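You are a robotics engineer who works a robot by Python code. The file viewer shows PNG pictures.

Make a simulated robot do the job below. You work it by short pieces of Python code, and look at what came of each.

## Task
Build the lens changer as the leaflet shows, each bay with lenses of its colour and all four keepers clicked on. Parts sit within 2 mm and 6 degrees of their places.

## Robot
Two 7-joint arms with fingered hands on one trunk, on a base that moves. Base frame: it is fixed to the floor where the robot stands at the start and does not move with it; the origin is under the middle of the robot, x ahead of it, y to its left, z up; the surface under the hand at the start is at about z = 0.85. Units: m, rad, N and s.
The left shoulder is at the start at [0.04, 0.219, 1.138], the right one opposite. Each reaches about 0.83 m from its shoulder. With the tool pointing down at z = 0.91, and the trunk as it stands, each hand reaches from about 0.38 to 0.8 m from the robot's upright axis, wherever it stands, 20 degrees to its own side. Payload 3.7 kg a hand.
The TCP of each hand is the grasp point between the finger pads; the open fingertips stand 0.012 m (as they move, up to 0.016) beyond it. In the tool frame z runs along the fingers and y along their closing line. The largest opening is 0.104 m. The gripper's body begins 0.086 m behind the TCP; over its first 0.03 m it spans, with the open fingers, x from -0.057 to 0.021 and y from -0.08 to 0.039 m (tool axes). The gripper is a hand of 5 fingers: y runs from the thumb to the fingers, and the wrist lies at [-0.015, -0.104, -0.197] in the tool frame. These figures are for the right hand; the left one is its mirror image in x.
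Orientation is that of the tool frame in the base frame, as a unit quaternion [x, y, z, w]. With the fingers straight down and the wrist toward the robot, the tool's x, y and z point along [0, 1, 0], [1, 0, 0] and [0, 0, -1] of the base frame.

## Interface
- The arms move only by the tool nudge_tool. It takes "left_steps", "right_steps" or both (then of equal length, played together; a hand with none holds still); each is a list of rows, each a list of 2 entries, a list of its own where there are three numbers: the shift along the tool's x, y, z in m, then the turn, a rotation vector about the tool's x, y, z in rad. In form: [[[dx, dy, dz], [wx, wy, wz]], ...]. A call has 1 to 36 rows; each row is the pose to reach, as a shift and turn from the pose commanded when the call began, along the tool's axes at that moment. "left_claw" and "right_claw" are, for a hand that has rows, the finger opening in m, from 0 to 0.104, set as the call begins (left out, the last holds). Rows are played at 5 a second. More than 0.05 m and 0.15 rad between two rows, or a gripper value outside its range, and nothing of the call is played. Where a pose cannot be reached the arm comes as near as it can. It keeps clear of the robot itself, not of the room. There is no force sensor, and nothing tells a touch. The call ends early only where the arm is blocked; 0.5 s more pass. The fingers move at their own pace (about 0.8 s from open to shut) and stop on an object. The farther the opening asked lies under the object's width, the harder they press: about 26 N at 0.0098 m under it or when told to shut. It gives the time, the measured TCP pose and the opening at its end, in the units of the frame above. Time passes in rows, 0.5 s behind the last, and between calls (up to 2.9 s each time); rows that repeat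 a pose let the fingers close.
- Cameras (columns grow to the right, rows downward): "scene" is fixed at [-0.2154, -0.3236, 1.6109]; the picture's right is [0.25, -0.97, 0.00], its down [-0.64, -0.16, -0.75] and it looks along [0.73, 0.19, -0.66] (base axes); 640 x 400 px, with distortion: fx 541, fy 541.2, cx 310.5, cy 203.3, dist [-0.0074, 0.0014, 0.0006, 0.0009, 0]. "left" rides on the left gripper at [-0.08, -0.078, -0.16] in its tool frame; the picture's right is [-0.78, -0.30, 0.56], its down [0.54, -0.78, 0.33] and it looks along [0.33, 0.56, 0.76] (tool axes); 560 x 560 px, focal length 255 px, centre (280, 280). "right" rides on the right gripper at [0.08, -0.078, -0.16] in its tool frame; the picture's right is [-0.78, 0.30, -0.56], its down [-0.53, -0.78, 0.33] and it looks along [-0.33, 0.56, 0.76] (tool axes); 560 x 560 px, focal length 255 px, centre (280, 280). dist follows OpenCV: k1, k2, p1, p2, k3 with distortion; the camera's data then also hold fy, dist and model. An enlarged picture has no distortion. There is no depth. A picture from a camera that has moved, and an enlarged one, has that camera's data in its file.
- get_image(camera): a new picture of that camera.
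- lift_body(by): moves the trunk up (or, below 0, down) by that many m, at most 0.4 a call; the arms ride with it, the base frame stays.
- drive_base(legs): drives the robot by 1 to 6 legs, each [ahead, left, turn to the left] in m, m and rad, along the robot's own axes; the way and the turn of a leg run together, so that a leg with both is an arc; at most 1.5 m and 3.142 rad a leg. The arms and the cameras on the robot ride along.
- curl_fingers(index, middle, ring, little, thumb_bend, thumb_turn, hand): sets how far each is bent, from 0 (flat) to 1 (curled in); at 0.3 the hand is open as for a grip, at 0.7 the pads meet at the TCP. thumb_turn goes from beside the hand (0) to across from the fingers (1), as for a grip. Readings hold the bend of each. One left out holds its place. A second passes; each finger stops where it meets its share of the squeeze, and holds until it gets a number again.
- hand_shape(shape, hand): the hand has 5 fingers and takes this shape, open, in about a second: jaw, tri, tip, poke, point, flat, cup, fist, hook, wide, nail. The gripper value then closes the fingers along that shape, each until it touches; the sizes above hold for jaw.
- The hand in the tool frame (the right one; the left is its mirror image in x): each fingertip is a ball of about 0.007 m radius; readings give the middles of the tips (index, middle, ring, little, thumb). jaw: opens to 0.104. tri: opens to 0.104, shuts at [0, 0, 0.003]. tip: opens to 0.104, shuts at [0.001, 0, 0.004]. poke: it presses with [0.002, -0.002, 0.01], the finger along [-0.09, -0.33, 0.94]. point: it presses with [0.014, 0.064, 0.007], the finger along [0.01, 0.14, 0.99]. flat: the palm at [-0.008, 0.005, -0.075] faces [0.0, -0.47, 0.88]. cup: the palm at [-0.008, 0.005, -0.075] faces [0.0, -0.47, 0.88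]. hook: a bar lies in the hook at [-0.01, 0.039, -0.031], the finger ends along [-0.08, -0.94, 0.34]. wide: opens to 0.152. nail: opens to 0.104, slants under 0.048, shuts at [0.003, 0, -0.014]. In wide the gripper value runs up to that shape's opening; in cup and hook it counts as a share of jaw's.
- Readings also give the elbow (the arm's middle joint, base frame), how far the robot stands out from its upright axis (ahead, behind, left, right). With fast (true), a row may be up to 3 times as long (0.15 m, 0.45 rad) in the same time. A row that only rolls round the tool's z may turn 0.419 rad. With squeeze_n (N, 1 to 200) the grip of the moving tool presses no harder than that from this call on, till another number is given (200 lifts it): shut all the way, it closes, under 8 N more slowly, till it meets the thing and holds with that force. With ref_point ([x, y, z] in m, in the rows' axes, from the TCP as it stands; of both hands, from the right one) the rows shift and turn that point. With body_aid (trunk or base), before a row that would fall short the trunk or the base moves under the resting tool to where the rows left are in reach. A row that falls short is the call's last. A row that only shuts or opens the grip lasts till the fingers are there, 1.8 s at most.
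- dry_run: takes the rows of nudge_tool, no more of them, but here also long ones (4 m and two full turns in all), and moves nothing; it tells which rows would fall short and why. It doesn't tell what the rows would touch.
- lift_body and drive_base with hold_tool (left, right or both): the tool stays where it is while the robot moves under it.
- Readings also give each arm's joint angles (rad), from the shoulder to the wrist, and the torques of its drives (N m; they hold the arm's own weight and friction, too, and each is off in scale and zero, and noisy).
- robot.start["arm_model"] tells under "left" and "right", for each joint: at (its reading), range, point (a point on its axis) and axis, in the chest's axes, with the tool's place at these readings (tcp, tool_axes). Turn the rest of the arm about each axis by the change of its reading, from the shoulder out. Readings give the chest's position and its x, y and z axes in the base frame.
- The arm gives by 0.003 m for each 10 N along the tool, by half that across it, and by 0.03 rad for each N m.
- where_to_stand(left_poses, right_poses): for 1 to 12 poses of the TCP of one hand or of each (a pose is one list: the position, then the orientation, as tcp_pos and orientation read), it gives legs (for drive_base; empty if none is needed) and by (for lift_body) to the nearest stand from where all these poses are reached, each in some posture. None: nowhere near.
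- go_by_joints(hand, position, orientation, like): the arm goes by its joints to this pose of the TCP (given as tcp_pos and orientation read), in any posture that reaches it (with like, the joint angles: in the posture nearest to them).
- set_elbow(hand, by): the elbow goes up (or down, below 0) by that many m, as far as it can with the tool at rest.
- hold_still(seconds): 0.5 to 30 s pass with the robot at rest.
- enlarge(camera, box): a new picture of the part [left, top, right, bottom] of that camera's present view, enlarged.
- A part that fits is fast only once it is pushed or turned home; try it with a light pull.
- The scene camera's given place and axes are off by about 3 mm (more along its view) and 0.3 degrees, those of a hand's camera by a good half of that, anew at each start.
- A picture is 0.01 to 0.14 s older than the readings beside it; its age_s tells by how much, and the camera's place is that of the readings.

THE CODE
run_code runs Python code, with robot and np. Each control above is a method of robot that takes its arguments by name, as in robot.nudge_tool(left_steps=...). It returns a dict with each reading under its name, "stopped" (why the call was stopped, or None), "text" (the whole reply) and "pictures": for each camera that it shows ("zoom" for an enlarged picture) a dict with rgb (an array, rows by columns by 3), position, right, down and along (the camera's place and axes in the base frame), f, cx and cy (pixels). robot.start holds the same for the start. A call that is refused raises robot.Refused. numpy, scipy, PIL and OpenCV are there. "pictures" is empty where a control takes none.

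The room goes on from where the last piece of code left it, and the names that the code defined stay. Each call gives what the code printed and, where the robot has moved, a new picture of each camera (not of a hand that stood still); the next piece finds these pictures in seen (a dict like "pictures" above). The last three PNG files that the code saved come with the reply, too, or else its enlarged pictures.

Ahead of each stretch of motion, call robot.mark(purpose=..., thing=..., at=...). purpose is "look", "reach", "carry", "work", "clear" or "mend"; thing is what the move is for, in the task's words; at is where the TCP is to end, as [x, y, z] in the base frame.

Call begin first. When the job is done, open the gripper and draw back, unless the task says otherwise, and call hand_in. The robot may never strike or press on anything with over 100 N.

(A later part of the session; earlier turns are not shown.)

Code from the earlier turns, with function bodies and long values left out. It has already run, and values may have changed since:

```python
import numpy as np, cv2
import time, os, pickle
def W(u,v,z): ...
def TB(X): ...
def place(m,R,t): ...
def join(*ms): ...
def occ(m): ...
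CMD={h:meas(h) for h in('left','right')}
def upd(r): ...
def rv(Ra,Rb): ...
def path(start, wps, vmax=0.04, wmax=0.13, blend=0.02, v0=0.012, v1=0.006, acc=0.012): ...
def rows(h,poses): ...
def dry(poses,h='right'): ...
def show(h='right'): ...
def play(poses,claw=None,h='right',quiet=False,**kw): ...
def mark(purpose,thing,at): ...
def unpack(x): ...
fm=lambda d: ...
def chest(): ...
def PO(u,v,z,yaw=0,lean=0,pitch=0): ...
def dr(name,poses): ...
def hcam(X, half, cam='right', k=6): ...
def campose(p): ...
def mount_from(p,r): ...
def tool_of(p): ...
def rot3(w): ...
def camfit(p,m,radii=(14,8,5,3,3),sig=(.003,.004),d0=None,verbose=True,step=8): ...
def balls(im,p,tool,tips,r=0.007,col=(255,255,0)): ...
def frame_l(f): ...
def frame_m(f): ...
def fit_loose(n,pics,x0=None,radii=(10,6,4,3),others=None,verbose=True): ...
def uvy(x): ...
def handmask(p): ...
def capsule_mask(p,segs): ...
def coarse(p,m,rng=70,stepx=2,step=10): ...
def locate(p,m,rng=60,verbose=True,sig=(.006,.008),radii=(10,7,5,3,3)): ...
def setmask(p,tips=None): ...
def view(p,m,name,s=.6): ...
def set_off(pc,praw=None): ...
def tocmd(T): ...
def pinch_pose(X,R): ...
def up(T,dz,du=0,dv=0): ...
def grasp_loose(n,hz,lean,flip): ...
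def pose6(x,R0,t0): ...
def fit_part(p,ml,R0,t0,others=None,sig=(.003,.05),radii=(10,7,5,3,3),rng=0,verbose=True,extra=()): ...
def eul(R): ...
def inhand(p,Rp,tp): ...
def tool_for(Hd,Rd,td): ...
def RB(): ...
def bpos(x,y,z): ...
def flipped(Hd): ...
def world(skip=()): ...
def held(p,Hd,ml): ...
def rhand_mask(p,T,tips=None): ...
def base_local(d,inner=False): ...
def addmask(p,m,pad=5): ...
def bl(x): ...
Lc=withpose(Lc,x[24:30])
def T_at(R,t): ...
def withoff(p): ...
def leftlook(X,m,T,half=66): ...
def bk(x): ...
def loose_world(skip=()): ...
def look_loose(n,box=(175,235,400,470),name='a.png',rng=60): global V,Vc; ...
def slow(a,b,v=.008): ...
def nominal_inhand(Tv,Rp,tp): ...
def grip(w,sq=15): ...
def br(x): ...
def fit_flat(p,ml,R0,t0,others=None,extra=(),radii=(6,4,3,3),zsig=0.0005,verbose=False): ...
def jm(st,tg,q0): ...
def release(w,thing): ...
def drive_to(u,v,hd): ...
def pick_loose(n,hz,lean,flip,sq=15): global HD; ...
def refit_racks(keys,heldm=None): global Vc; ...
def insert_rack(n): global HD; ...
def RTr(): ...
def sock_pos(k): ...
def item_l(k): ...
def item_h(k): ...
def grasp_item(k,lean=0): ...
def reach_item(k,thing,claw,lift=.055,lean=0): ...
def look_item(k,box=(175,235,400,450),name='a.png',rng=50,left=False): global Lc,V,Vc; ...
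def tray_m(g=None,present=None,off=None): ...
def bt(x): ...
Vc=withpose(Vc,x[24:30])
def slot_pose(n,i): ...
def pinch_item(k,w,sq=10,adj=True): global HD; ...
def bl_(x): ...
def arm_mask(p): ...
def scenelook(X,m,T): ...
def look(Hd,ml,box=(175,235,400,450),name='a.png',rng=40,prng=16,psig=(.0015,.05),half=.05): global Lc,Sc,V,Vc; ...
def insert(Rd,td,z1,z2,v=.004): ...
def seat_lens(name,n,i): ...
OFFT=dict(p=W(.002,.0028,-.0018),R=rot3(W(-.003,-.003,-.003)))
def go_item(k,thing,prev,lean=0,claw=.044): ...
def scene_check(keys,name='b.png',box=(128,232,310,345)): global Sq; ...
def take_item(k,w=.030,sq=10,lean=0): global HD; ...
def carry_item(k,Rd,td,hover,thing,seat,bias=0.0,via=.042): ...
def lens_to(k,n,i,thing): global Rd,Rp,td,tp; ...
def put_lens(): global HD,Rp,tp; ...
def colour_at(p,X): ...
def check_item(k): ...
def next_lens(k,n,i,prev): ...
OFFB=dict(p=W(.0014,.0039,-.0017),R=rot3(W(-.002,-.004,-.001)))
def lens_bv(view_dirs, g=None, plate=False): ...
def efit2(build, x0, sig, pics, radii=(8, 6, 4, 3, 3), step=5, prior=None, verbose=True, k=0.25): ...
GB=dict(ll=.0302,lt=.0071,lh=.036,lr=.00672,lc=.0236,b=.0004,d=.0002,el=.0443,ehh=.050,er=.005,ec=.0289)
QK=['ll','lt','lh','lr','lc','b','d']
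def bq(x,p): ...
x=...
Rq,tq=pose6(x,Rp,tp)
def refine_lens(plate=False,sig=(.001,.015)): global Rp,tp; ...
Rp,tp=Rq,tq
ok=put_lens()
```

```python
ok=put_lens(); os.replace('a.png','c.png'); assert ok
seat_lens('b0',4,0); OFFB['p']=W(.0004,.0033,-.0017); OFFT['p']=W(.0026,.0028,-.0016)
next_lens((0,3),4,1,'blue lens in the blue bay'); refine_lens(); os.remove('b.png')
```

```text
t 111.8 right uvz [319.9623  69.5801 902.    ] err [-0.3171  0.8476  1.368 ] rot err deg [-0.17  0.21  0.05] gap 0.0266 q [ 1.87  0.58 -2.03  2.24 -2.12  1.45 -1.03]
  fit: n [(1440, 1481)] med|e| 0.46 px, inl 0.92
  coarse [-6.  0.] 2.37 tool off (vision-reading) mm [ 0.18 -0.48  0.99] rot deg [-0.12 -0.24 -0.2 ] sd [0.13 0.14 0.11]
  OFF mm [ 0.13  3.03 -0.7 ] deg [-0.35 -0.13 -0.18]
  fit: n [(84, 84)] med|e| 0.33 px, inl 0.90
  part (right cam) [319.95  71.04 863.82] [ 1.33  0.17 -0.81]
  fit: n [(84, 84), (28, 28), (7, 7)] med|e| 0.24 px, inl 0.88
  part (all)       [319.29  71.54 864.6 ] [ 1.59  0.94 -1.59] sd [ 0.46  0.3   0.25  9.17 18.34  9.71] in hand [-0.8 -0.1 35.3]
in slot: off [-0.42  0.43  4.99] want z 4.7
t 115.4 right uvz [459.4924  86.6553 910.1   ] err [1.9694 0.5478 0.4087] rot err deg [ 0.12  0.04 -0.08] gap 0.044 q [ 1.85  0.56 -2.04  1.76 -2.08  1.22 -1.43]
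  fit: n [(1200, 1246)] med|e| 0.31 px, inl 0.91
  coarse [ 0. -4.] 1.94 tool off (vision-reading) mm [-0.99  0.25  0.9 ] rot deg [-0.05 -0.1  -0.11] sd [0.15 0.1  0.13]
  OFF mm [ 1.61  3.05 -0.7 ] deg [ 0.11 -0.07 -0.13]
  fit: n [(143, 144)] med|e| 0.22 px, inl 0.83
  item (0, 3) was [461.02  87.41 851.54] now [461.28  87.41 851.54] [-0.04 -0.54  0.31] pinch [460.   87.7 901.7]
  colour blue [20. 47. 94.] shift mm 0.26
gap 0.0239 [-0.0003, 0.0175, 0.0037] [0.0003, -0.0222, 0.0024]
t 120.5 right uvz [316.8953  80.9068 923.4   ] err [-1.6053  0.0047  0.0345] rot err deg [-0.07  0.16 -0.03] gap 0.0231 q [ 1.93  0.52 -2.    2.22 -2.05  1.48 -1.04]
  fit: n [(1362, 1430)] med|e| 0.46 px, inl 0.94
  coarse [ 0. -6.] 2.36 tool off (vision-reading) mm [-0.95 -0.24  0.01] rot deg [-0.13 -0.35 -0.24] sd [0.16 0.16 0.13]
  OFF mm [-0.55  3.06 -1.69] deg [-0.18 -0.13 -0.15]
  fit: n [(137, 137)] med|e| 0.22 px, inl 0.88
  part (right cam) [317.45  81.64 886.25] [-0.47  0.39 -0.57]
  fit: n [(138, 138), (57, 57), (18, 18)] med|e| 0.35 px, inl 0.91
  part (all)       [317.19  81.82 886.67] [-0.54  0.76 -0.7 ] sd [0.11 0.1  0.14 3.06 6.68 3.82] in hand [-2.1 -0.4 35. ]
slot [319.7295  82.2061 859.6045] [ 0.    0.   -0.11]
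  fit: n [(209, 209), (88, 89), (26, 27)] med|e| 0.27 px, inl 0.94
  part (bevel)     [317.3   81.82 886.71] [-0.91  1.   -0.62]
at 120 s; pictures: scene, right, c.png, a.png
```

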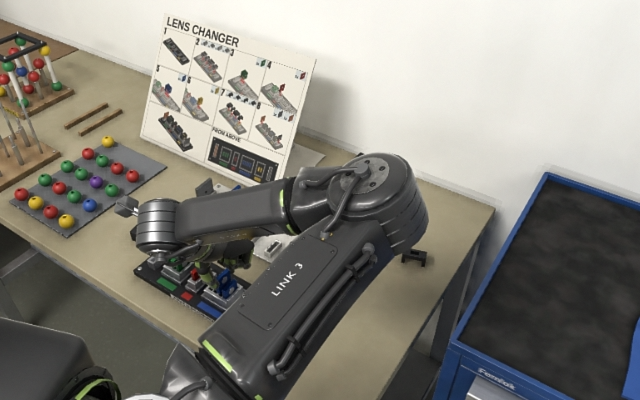

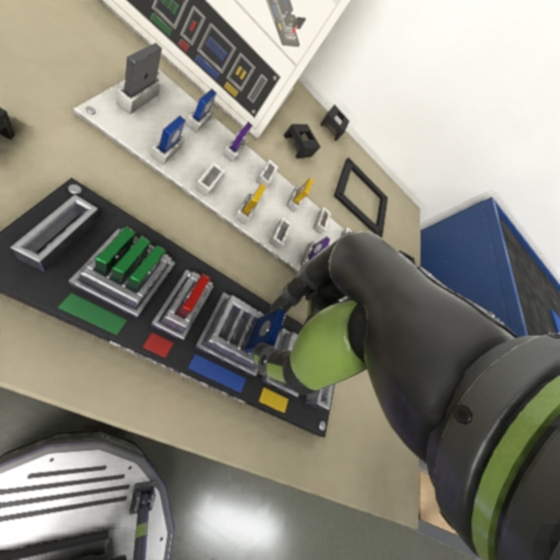

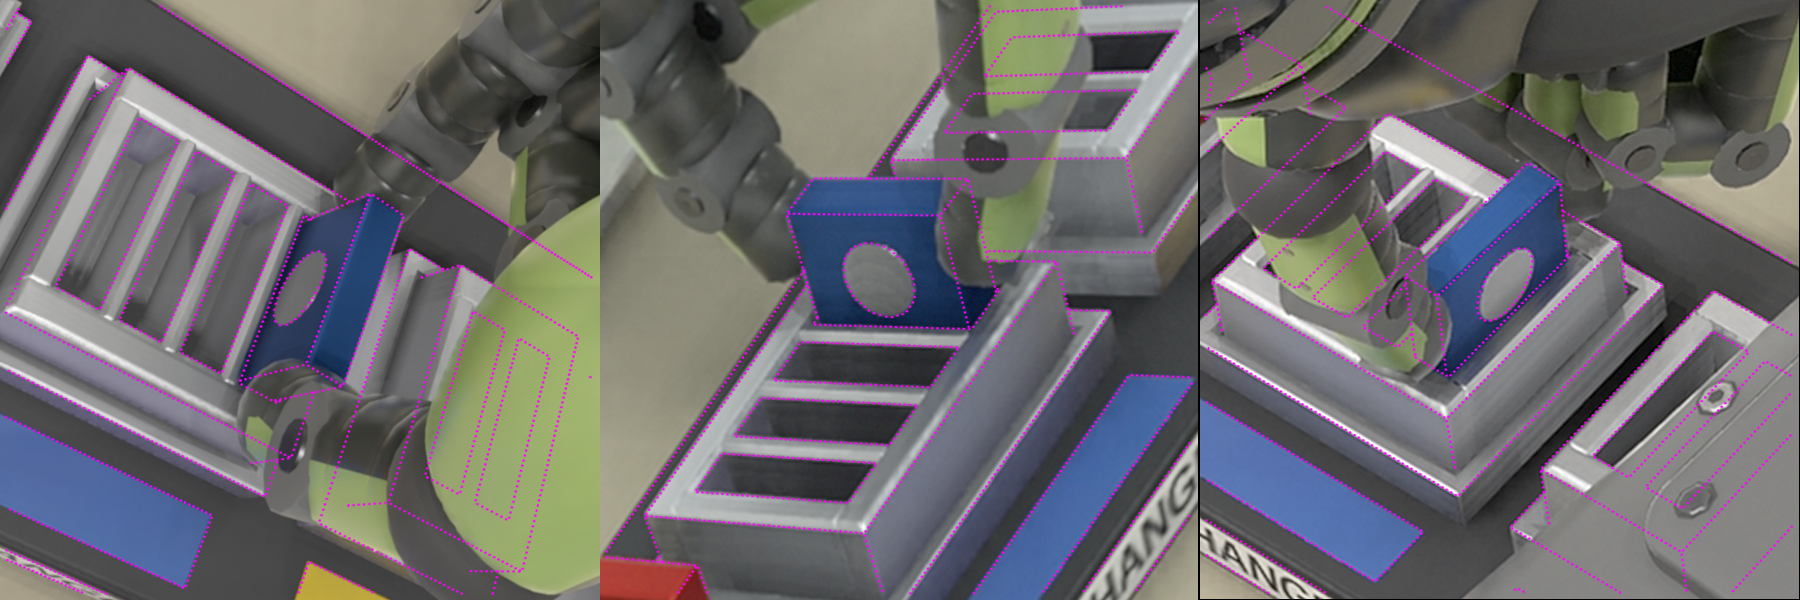

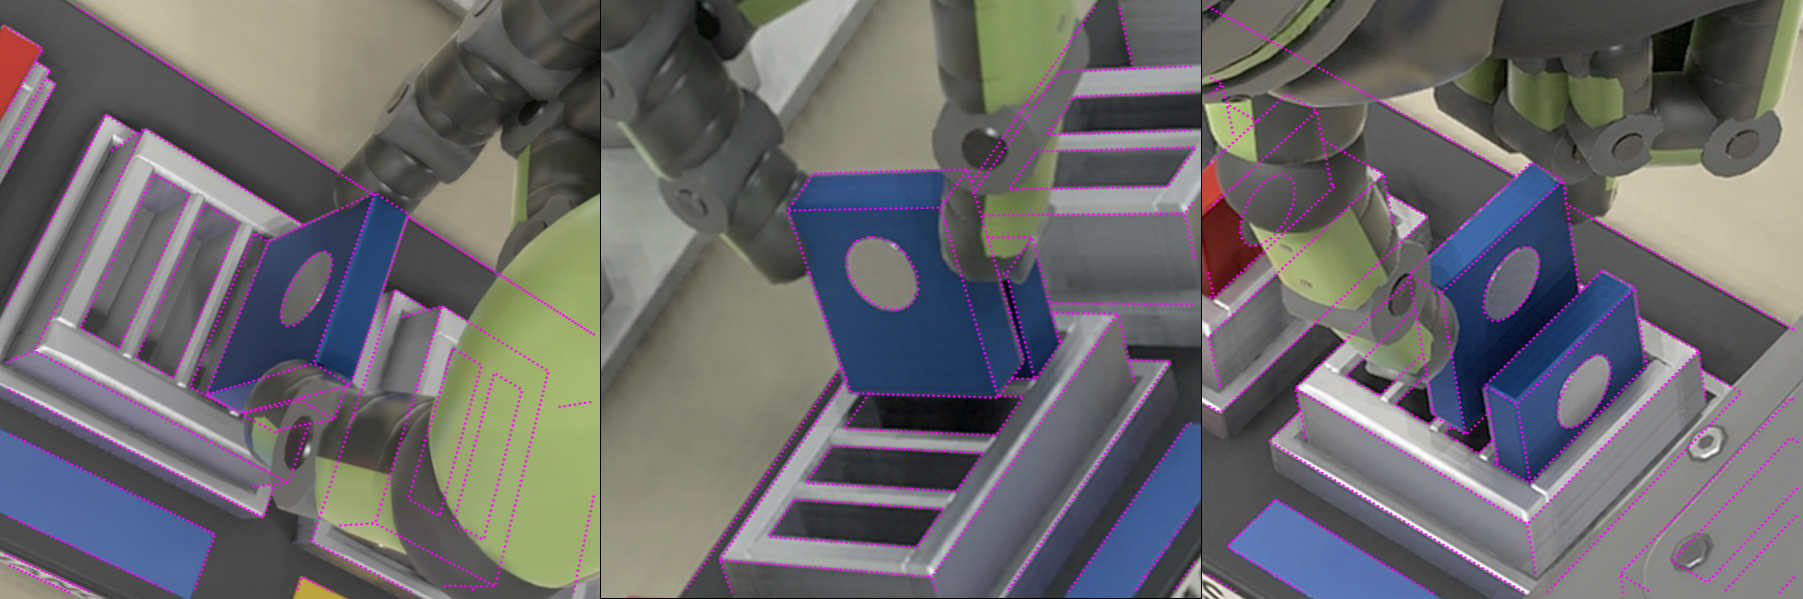

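```python
ok=put_lens(); os.replace('a.png','c.png'); assert ok
seat_lens('b1',4,1); OFFB['p']=W(0,.0031,-.0017); OFFT['p']=W(.003,.004,-.0016)
next_lens((0,0),4,2,'blue lens in the blue bay'); refine_lens(); os.remove('b.png')
```

```text
t 122.1 right uvz [320.3124  80.8467 900.8   ] err [0.0092 0.1052 1.0091] rot err deg [-0.3   0.12  0.04] gap 0.0232 q [ 1.88  0.52 -2.04  2.23 -2.14  1.46 -1.  ]
  fit: n [(1516, 1574)] med|e| 0.47 px, inl 0.92
  coarse [-4.  6.] 2.24 tool off (vision-reading) mm [0.45 0.09 0.8 ] rot deg [-0.06 -0.21 -0.33] sd [0.12 0.12 0.1 ]
  OFF mm [-0.1   3.15 -0.89] deg [-0.46 -0.17 -0.17]
  fit: n [(84, 84)] med|e| 0.53 px, inl 0.86
  part (right cam) [320.02  82.07 864.47] [-0.15 -0.34 -0.32]
  fit: n [(85, 85), (27, 27), 0] med|e| 0.60 px, inl 0.89
  part (all)       [319.69  82.64 864.62] [ 0.66  0.13 -0.77] sd [ 0.37  0.33  0.32  9.01 14.72  7.99] in hand [-1.6 -0.8 34.3]
in slot: off [-0.03  0.43  5.02] want z 4.7
t 125.7 right uvz [458.6187 235.5466 909.8   ] err [ 1.2946 -0.2854  0.1087] rot err deg [ 0.09  0.2  -0.24] gap 0.0437 q [ 1.74  0.1  -1.95  1.28 -1.96  1.26 -1.49]
  fit: n [(1253, 1286)] med|e| 0.33 px, inl 0.91
  coarse [ 2. -8.] 1.87 tool off (vision-reading) mm [-1.46 -0.09  0.79] rot deg [ 0.05 -0.17 -0.13] sd [0.17 0.1  0.12]
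  OFF mm [ 1.54  3.91 -0.81] deg [ 0.11 -0.07 -0.22]
  fit: n [(144, 144)] med|e| 0.31 px, inl 0.80
  item (0, 0) was [461.22 238.33 851.54] now [461.05 238.27 851.57] [-0.17  0.25 -0.1 ] pinch [459.7 238.3 901.6]
  colour blue [ 23.  51. 101.] shift mm 0.18
gap 0.0248 [0.001, 0.0181, 0.0046] [-0.0007, -0.0215, 0.0033]
t 131.7 right uvz [319.8777  93.4265 925.2   ] err [1.0565 1.2405 1.8434] rot err deg [-0.03 -0.01  0.06] gap 0.0223 q [ 1.93  0.48 -2.01  2.2  -2.05  1.47 -1.02]
  fit: n [(1483, 1519)] med|e| 0.48 px, inl 0.94
  coarse [4. 6.] 2.25 tool off (vision-reading) mm [0.29 1.   0.16] rot deg [-0.09 -0.32 -0.37] sd [0.15 0.14 0.12]
  OFF mm [ 0.29  4.1  -1.54] deg [-0.12 -0.26 -0.1 ]
  fit: n [(142, 142)] med|e| 0.29 px, inl 0.92
  part (right cam) [319.48  95.38 884.92] [ 1.13  0.7  -0.62]
  fit: n [(143, 143), (56, 56), (13, 14)] med|e| 0.45 px, inl 0.93
  part (all)       [318.81  96.2  887.12] [ 0.6   0.17 -0.27] sd [0.09 0.1  0.15 2.88 5.17 3.76] in hand [-0.2 -0.5 34.7]
slot [319.7508  93.3061 859.6045] [ 0.    0.   -0.11]
  fit: n [(213, 214), (86, 87), (19, 20)] med|e| 0.24 px, inl 0.92
  part (bevel)     [319.09  96.22 887.2 ] [ 0.55 -0.36 -0.33]
at 132 s; pictures: scene, right, c.png, a.png
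```

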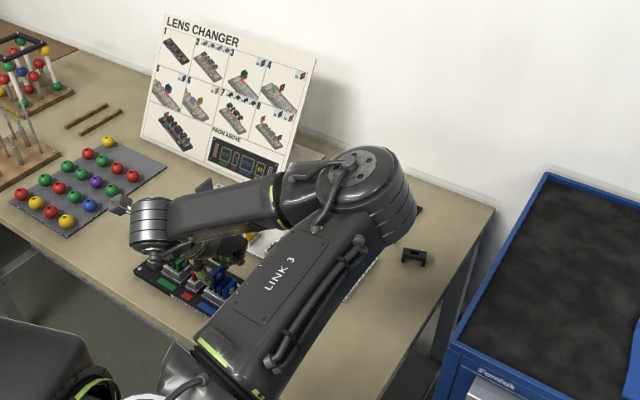

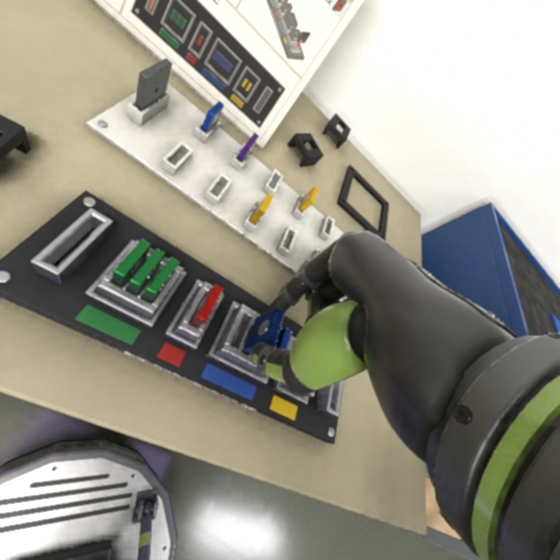

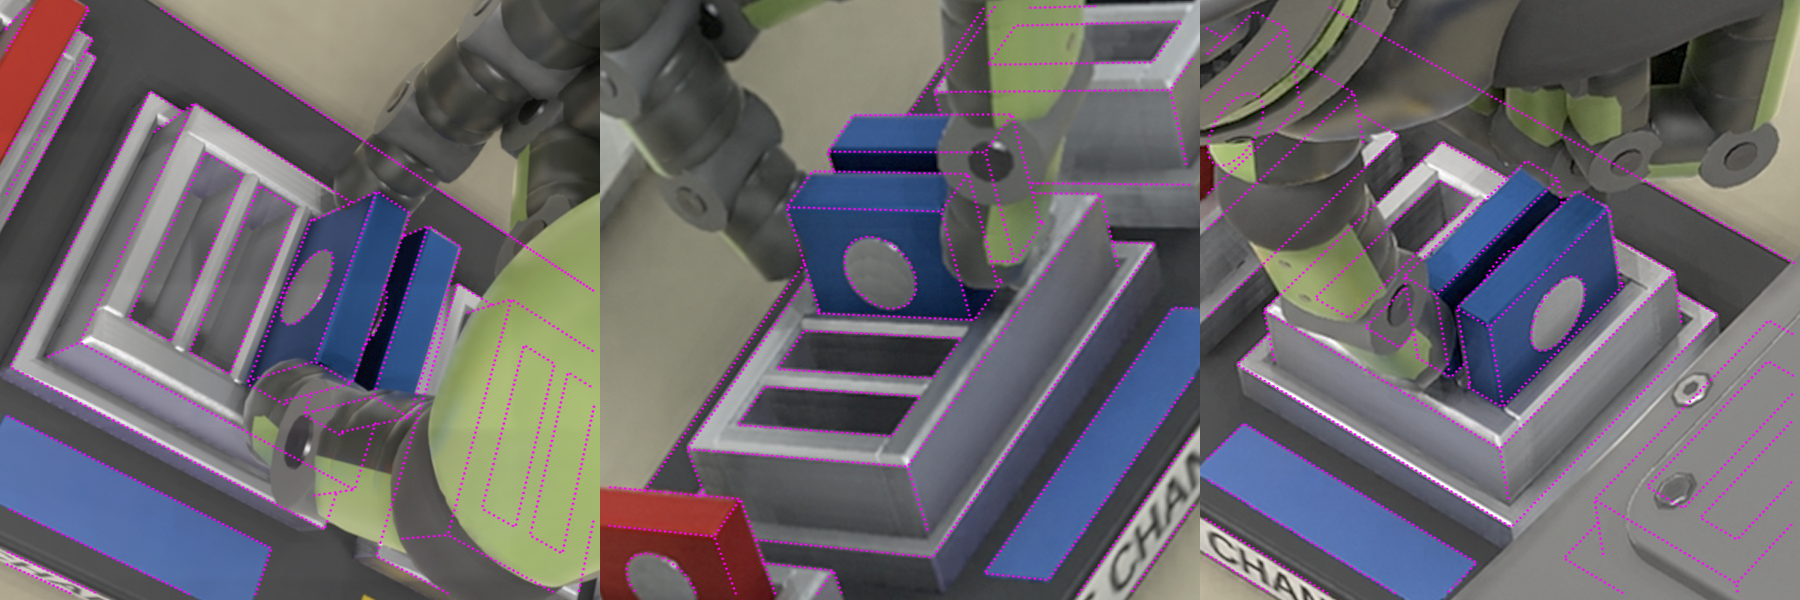

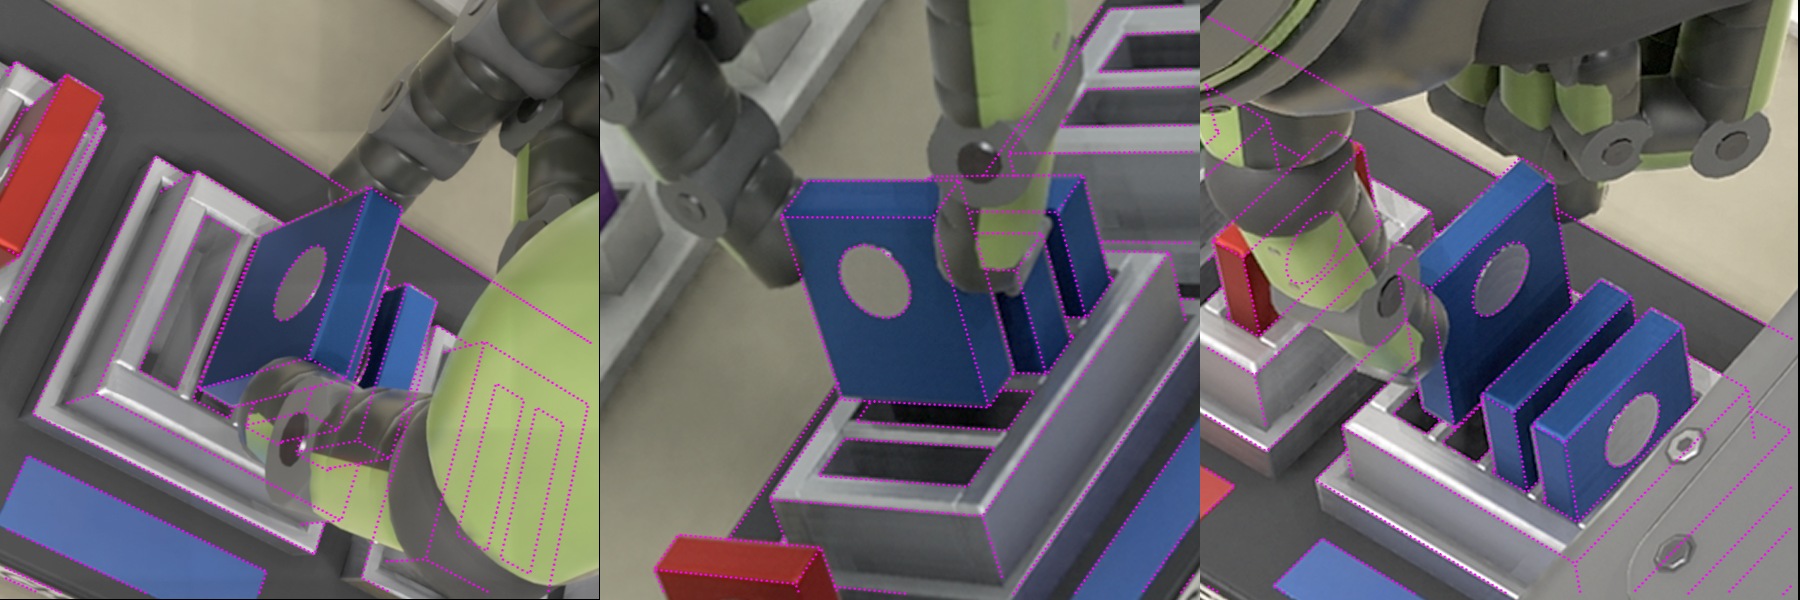

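```python
ok=put_lens(); os.replace('a.png','c.png'); assert ok
seat_lens('b2',4,2); OFFB['p']=W(.0002,.0037,-.0016); OFFT['p']=W(.0015,.004,-.0015)
Tt_=tocmd(grasp_item((1,0))); dr('far blue',[up(CMD['right'],.04),up(Tt_,.055),Tt_])
next_lens((1,0),4,3,'blue lens in the blue bay'); refine_lens(); os.remove('b.png')
```

```text
t 133.4 right uvz [320.3558  89.9883 900.9   ] err [0.6618 0.3882 1.6459] rot err deg [-0.09 -0.23 -0.16] gap 0.0227 q [ 1.88  0.47 -2.05  2.19 -2.11  1.46 -1.  ]
  fit: n [(1596, 1646)] med|e| 0.51 px, inl 0.92
  coarse [-10.   2.] 2.24 tool off (vision-reading) mm [ 0.33 -0.66  1.18] rot deg [-0.13 -0.22 -0.34] sd [0.12 0.11 0.1 ]
  OFF mm [ 0.62  3.43 -0.36] deg [-0.3  -0.47 -0.32]
  fit: n [(82, 90)] med|e| 0.24 px, inl 0.95
  part (right cam) [320.36  92.21 864.84] [-0.33 -0.19 -0.47]
  fit: n [(93, 93), (28, 28), 0] med|e| 0.49 px, inl 0.87
  part (all)       [319.47  93.28 865.05] [ 1.2   0.84 -1.18] sd [ 0.31  0.52  0.39 12.18  7.88  7.14] in hand [ 0.6 -0.9 33.8]
in slot: off [-0.28 -0.03  5.44] want z 4.7
far blue : every row is in reach
t 137.4 right uvz [530.7384 236.8554 909.3   ] err [ 1.4356  1.1173 -0.2913] rot err deg [ 0.05 -0.05 -0.08] gap 0.0436 q [ 1.67  0.04 -1.93  0.91 -1.91  1.16 -1.77]
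  fit: n [(944, 960)] med|e| 0.37 px, inl 0.86
  coarse [0. 8.] 2.22 tool off (vision-reading) mm [0.96 0.37 0.16] rot deg [-0.03 -0.04 -0.11] sd [0.17 0.07 0.11]
  OFF mm [ 2.46  4.37 -1.34] deg [-0.1  -0.13 -0.17]
  fit: n [(146, 146)] med|e| 0.31 px, inl 0.88
  item (1, 0) was [531.7  238.24 851.54] now [531.86 238.24 851.7 ] [-0.25 -0.55  0.42] pinch [532.7 238.6 900.9]
  colour blue [22. 49. 98.] shift mm 0.23
gap 0.0245 [0.0004, 0.018, 0.0046] [-0.0002, -0.0224, 0.0028]
t 143.2 right uvz [319.547  103.9208 923.    ] err [ 0.802   1.2454 -0.271 ] rot err deg [-0.18  0.07  0.13] gap 0.0244 q [ 1.93  0.45 -2.    2.16 -2.02  1.47 -1.03]
  fit: n [(1482, 1553)] med|e| 0.46 px, inl 0.91
  coarse [-2. -2.] 2.26 tool off (vision-reading) mm [-0.3  -0.24  0.19] rot deg [ 0.02 -0.32 -0.26] sd [0.15 0.14 0.13]
  OFF mm [-0.1   3.46 -1.41] deg [-0.3  -0.27 -0.09]
  fit: n [(141, 141)] med|e| 0.39 px, inl 0.89
  part (right cam) [317.4  103.71 887.8 ] [-0.63  0.   -0.19]
  fit: n [(142, 142), (55, 55), (17, 17)] med|e| 0.44 px, inl 0.88
  part (all)       [317.47 103.6  887.51] [-0.59  0.2  -0.24] sd [0.1  0.09 0.14 3.08 6.7  3.84] in hand [-2.6 -0.9 34.4]
slot [319.7721 104.4061 859.6045] [ 0.    0.   -0.11]
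  fit: n [(214, 214), (86, 86), (24, 24)] med|e| 0.47 px, inl 0.77
  part (bevel)     [317.56 103.6  887.49] [-0.27  0.6  -0.28]
at 143 s; pictures: scene, right, c.png, a.png
```

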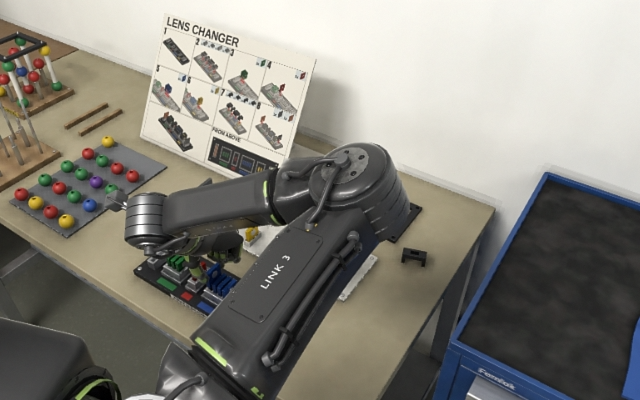

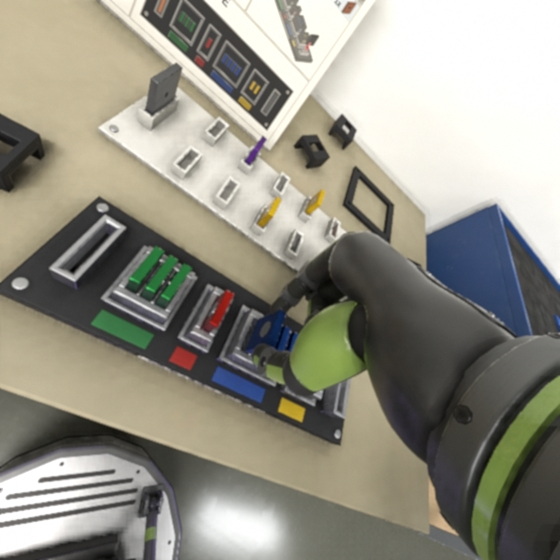

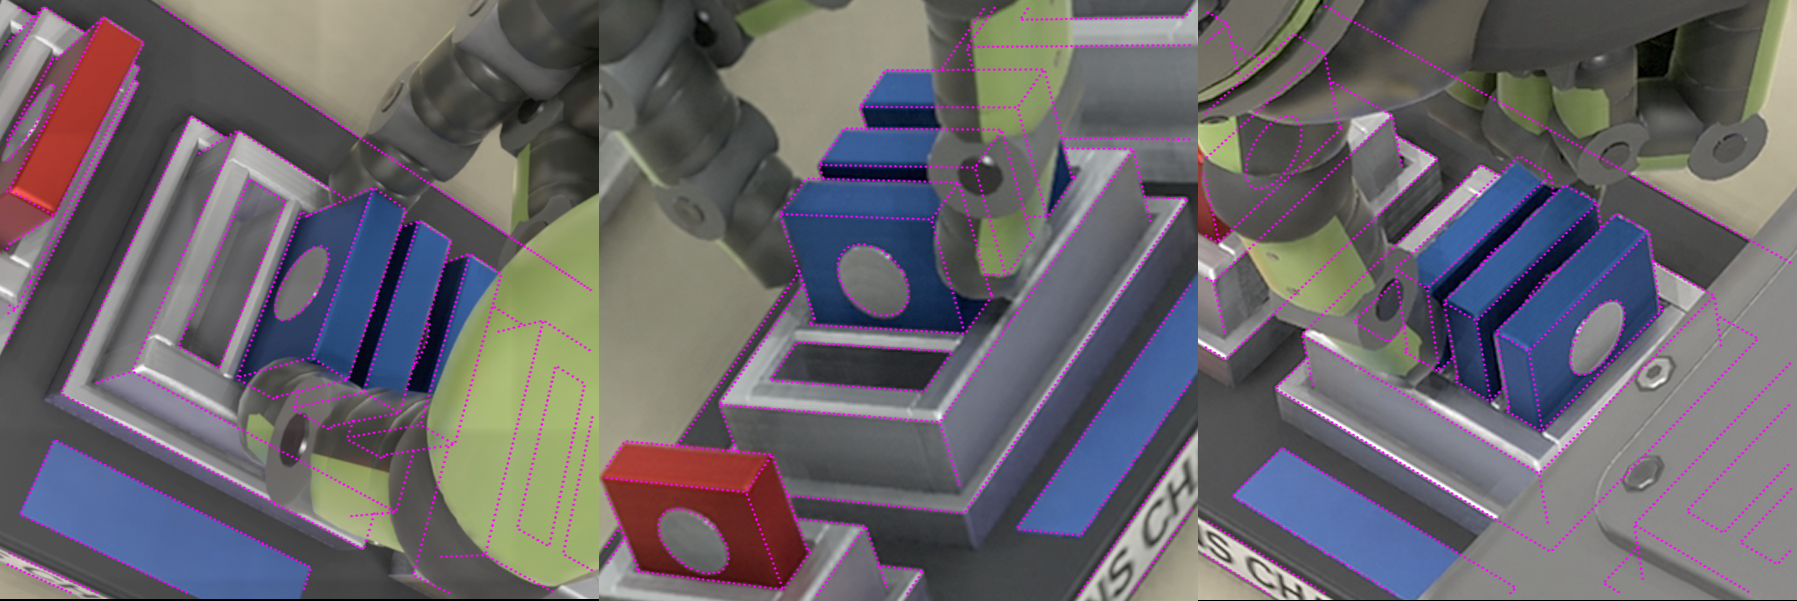

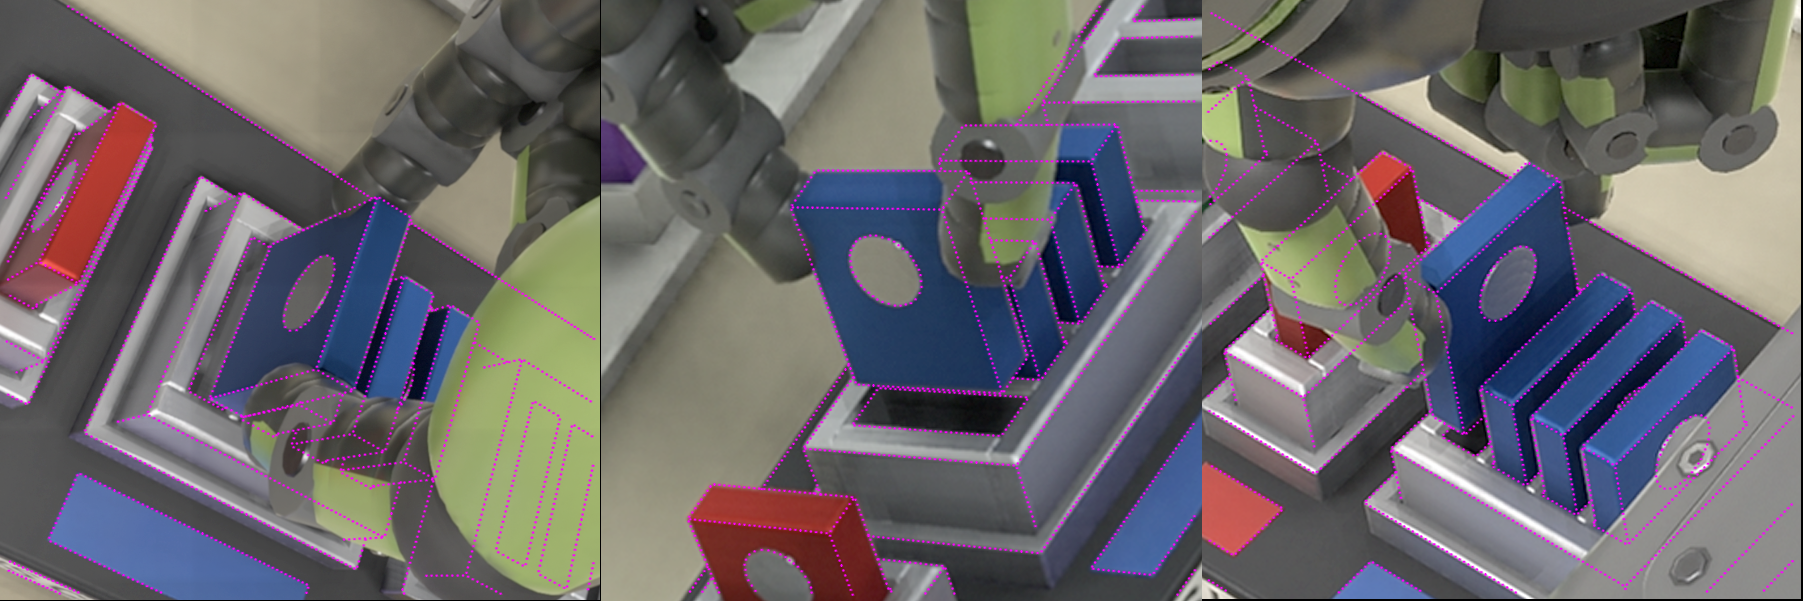

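```python
ok=put_lens(); os.replace('a.png','c.png'); assert ok
seat_lens('b3',4,3); OFFB['p']=W(-.0008,.003,-.0015); OFFT['p']=W(.002,.0033,-.0012)
next_lens((0,2),2,0,'blue lens in the blue bay'); refine_lens(); os.remove('b.png')
```

```text
t 145.0 right uvz [321.0459 103.2858 901.6   ] err [ 0.455  -0.0365  2.6969] rot err deg [ 0.   -0.06 -0.1 ] gap 0.0244 q [ 1.88  0.44 -2.04  2.15 -2.1   1.45 -0.99]
  fit: n [(1646, 1705)] med|e| 0.46 px, inl 0.87
  coarse [-2.  6.] 2.22 tool off (vision-reading) mm [0.43 0.33 0.77] rot deg [-0.14 -0.32 -0.26] sd [0.12 0.1  0.09]
  OFF mm [ 0.33  3.79 -0.64] deg [-0.3  -0.37 -0.26]
  fit: n [(88, 88)] med|e| 0.72 px, inl 0.86
  part (right cam) [320.15 104.77 864.28] [-0.3  -0.26 -0.82]
  fit: n [(89, 89), (29, 29), (2, 2)] med|e| 0.58 px, inl 0.90
  part (all)       [319.84 104.87 864.68] [-0.47  0.01 -0.88] sd [ 0.38  0.29  0.31  8.83 15.59  8.55] in hand [-2.4 -1.2 33.6]
in slot: off [0.07 0.46 5.07] want z 4.7
t 148.3 right uvz [459.6967 136.2848 910.1   ] err [1.5066 0.3691 0.8087] rot err deg [-0.11 -0.08  0.08] gap 0.045 q [ 1.83  0.4  -2.02  1.63 -2.02  1.23 -1.42]
  fit: n [(1174, 1205)] med|e| 0.26 px, inl 0.91
  coarse [-2.  2.] 2.0 tool off (vision-reading) mm [-0.12  0.16  0.58] rot deg [ 0.03 -0.19 -0.21] sd [0.16 0.11 0.14]
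  OFF mm [ 1.88  3.46 -0.62] deg [-0.15 -0.11 -0.09]
  fit: n [(146, 146)] med|e| 0.23 px, inl 0.84
  item (0, 2) was [461.09 137.71 851.54] now [461.11 137.77 851.45] [ 0.12 -0.17  0.22] pinch [461.  137.9 901.4]
  colour yellow [139. 113.   6.] shift mm 0.1
gap 0.0271 [-0.0002, 0.0182, 0.0042] [-0.0005, -0.0224, 0.0026]
t 153.4 right uvz [321.0289  19.659  924.4   ] err [ 0.8557 -1.1208  1.1957] rot err deg [-0.17  0.14 -0.2 ] gap 0.0243 q [ 1.96  0.73 -2.08  2.36 -2.13  1.46 -1.09]
  fit: n [(1271, 1321)] med|e| 0.48 px, inl 0.90
  coarse [-10.   6.] 2.2 tool off (vision-reading) mm [ 0.96 -0.93  1.17] rot deg [ 0.31 -0.21 -0.29] sd [0.17 0.17 0.13]
  OFF mm [ 0.16  2.07 -0.33] deg [ 0.1  -0.16 -0.36]
  fit: n [(136, 136)] med|e| 0.41 px, inl 0.91
  part (right cam) [319.67  21.51 888.28] [-0.18 -0.25 -0.57]
  fit: n [(135, 135), (57, 62), 0] med|e| 0.62 px, inl 0.79
  part (all)       [320.07  21.31 887.77] [-0.1  -0.21 -0.62] sd [0.15 0.13 0.2  3.33 7.45 4.67] in hand [-1.6 -0.1 35.1]
slot [320.2443  22.2603 859.6531] [ 0.    0.   -0.26]
  fit: n [(201, 204), (88, 99), 0] med|e| 0.28 px, inl 0.88
  part (bevel)     [320.05  21.35 887.95] [-0.46 -0.42 -0.37]
at 153 s; pictures: scene, right, c.png, a.png
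```

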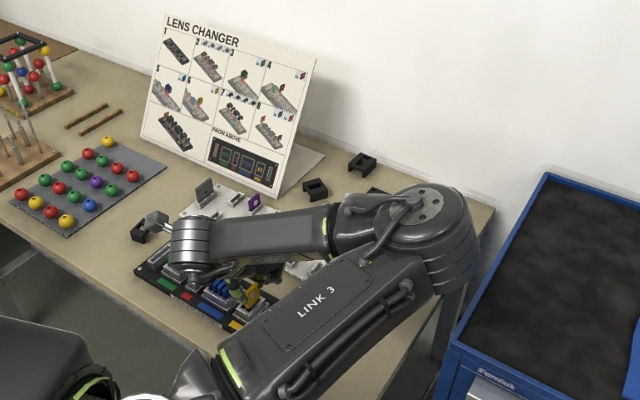

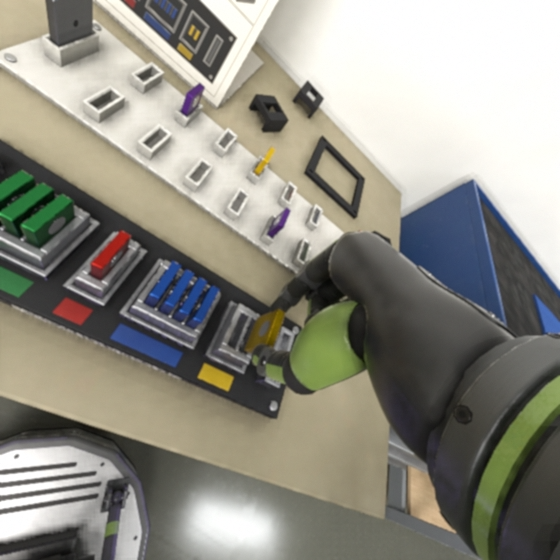

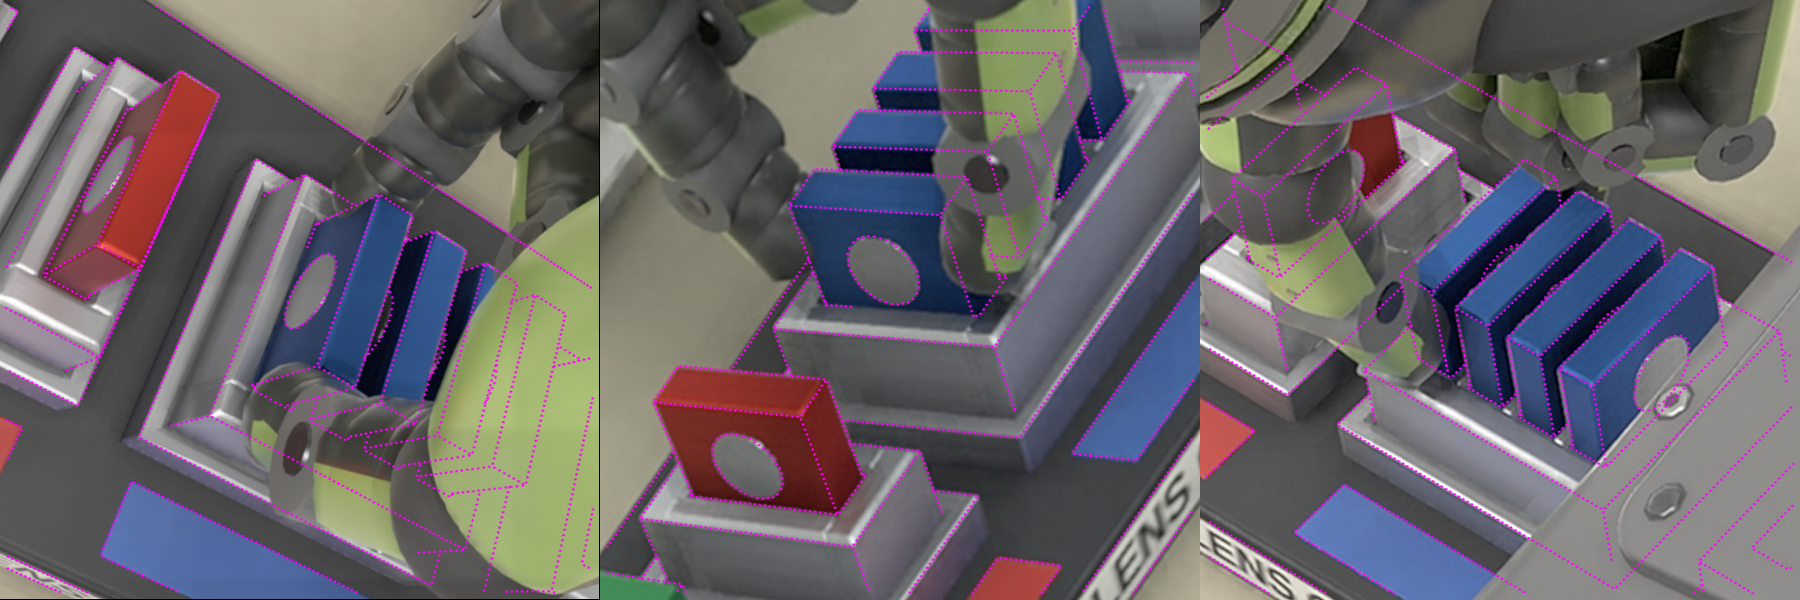

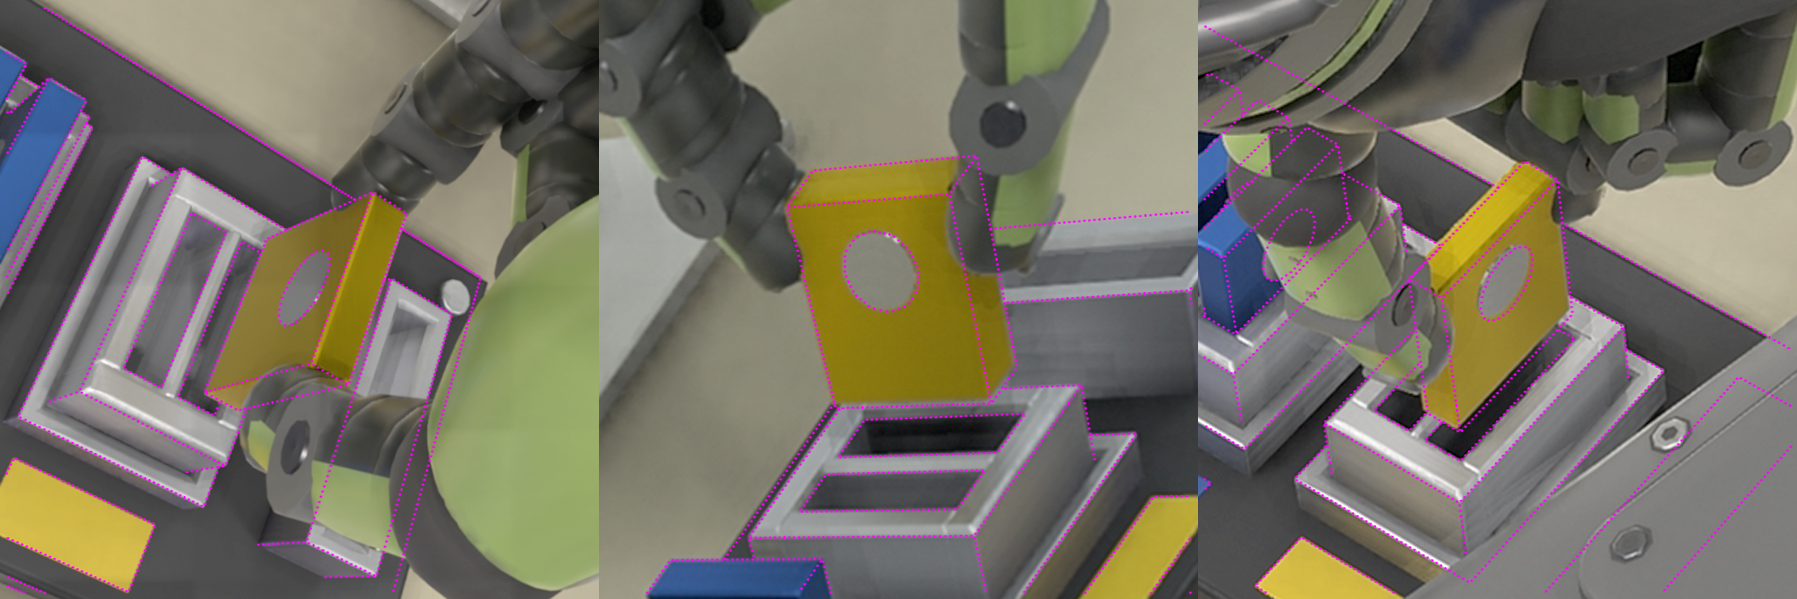

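```python
ok=put_lens(); os.replace('a.png','c.png'); assert ok
seat_lens('y0',2,0); OFFB['p']=W(-.0003,.0022,-.0008); OFFT['p']=W(.0024,.0027,-.0014)
next_lens((1,3),2,1,'yellow lens in the yellow bay'); refine_lens(); os.remove('b.png')
```

```text
t 155.0 right uvz [321.007   22.4103 900.8   ] err [0.3869 1.0081 2.38  ] rot err deg [-0.34 -0.06  0.1 ] gap 0.0243 q [ 1.9   0.72 -2.11  2.35 -2.21  1.44 -1.07]
  fit: n [(1461, 1516)] med|e| 0.51 px, inl 0.87
  coarse [4. 6.] 2.2 tool off (vision-reading) mm [0.15 0.92 0.9 ] rot deg [ 0.08 -0.07 -0.17] sd [0.13 0.14 0.11]
  OFF mm [0.31 3.   0.57] deg [-0.12 -0.25  0.04]
  fit: n [(82, 83)] med|e| 0.71 px, inl 0.83
  part (right cam) [320.28  22.66 864.55] [-1.   -0.43 -0.47]
  fit: n [(80, 80), (28, 28), 0] med|e| 0.35 px, inl 0.81
  part (all)       [320.24  22.36 864.11] [-1.26  0.07 -0.33] sd [ 0.5   0.27  0.23  8.91 19.7  10.87] in hand [-2.2 -0.3 34.9]
in slot: off [-0.01  0.1   4.46] want z 4.7
t 159.0 right uvz [527.6481  86.8749 908.6   ] err [-0.5537  0.7612 -0.8913] rot err deg [-0.17 -0.17  0.08] gap 0.0435 q [ 1.81  0.5  -2.05  1.47 -2.    1.1  -1.64]
  fit: n [(1007, 1022)] med|e| 0.28 px, inl 0.91
  coarse [14.  0.] 1.87 tool off (vision-reading) mm [-1.16  1.52 -0.62] rot deg [ 0.06 -0.12 -0.18] sd [0.18 0.08 0.1 ]
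  OFF mm [ 1.24  4.22 -2.02] deg [-0.19 -0.2  -0.06]
  fit: n [(144, 144)] med|e| 0.29 px, inl 0.84
  item (1, 3) was [531.5   87.31 851.54] now [531.38  87.26 851.53] [-0.16  0.    0.26] pinch [530.3  88.8 900.2]
  colour yellow [140. 115.   6.] shift mm 0.13
gap 0.0218 [-0.0001, 0.0164, 0.0041] [-0.0003, -0.0214, 0.0023]
t 164.9 right uvz [319.2627  32.4027 922.3   ] err [-0.4385 -0.7407 -0.2091] rot err deg [-0.28 -0.23  0.21] gap 0.0214 q [ 1.97  0.68 -2.08  2.34 -2.12  1.46 -1.07]
  fit: n [(1420, 1466)] med|e| 0.50 px, inl 0.90
  coarse [-4.  2.] 2.25 tool off (vision-reading) mm [ 0.64 -0.58 -0.68] rot deg [ 0.2  -0.15 -0.19] sd [0.15 0.16 0.13]
  OFF mm [ 0.34  1.62 -1.48] deg [-0.04 -0.36  0.19]
  fit: n [(143, 143)] med|e| 0.37 px, inl 0.80
  part (right cam) [319.38  33.92 885.34] [-0.19 -0.07 -0.42]
  fit: n [(142, 142), (65, 66), 0] med|e| 0.35 px, inl 0.88
  part (all)       [319.53  33.71 884.83] [-0.5   0.08 -0.29] sd [0.1  0.12 0.21 3.11 5.86 3.7 ] in hand [-1.2 -0.6 36.2]
slot [320.2946  33.3602 859.6531] [ 0.    0.   -0.26]
  fit: n [(213, 214), (104, 105), 0] med|e| 0.28 px, inl 0.95
  part (bevel)     [319.82  33.65 884.75] [-0.48 -0.18 -0.32]
at 165 s; pictures: scene, right, c.png, a.png
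```

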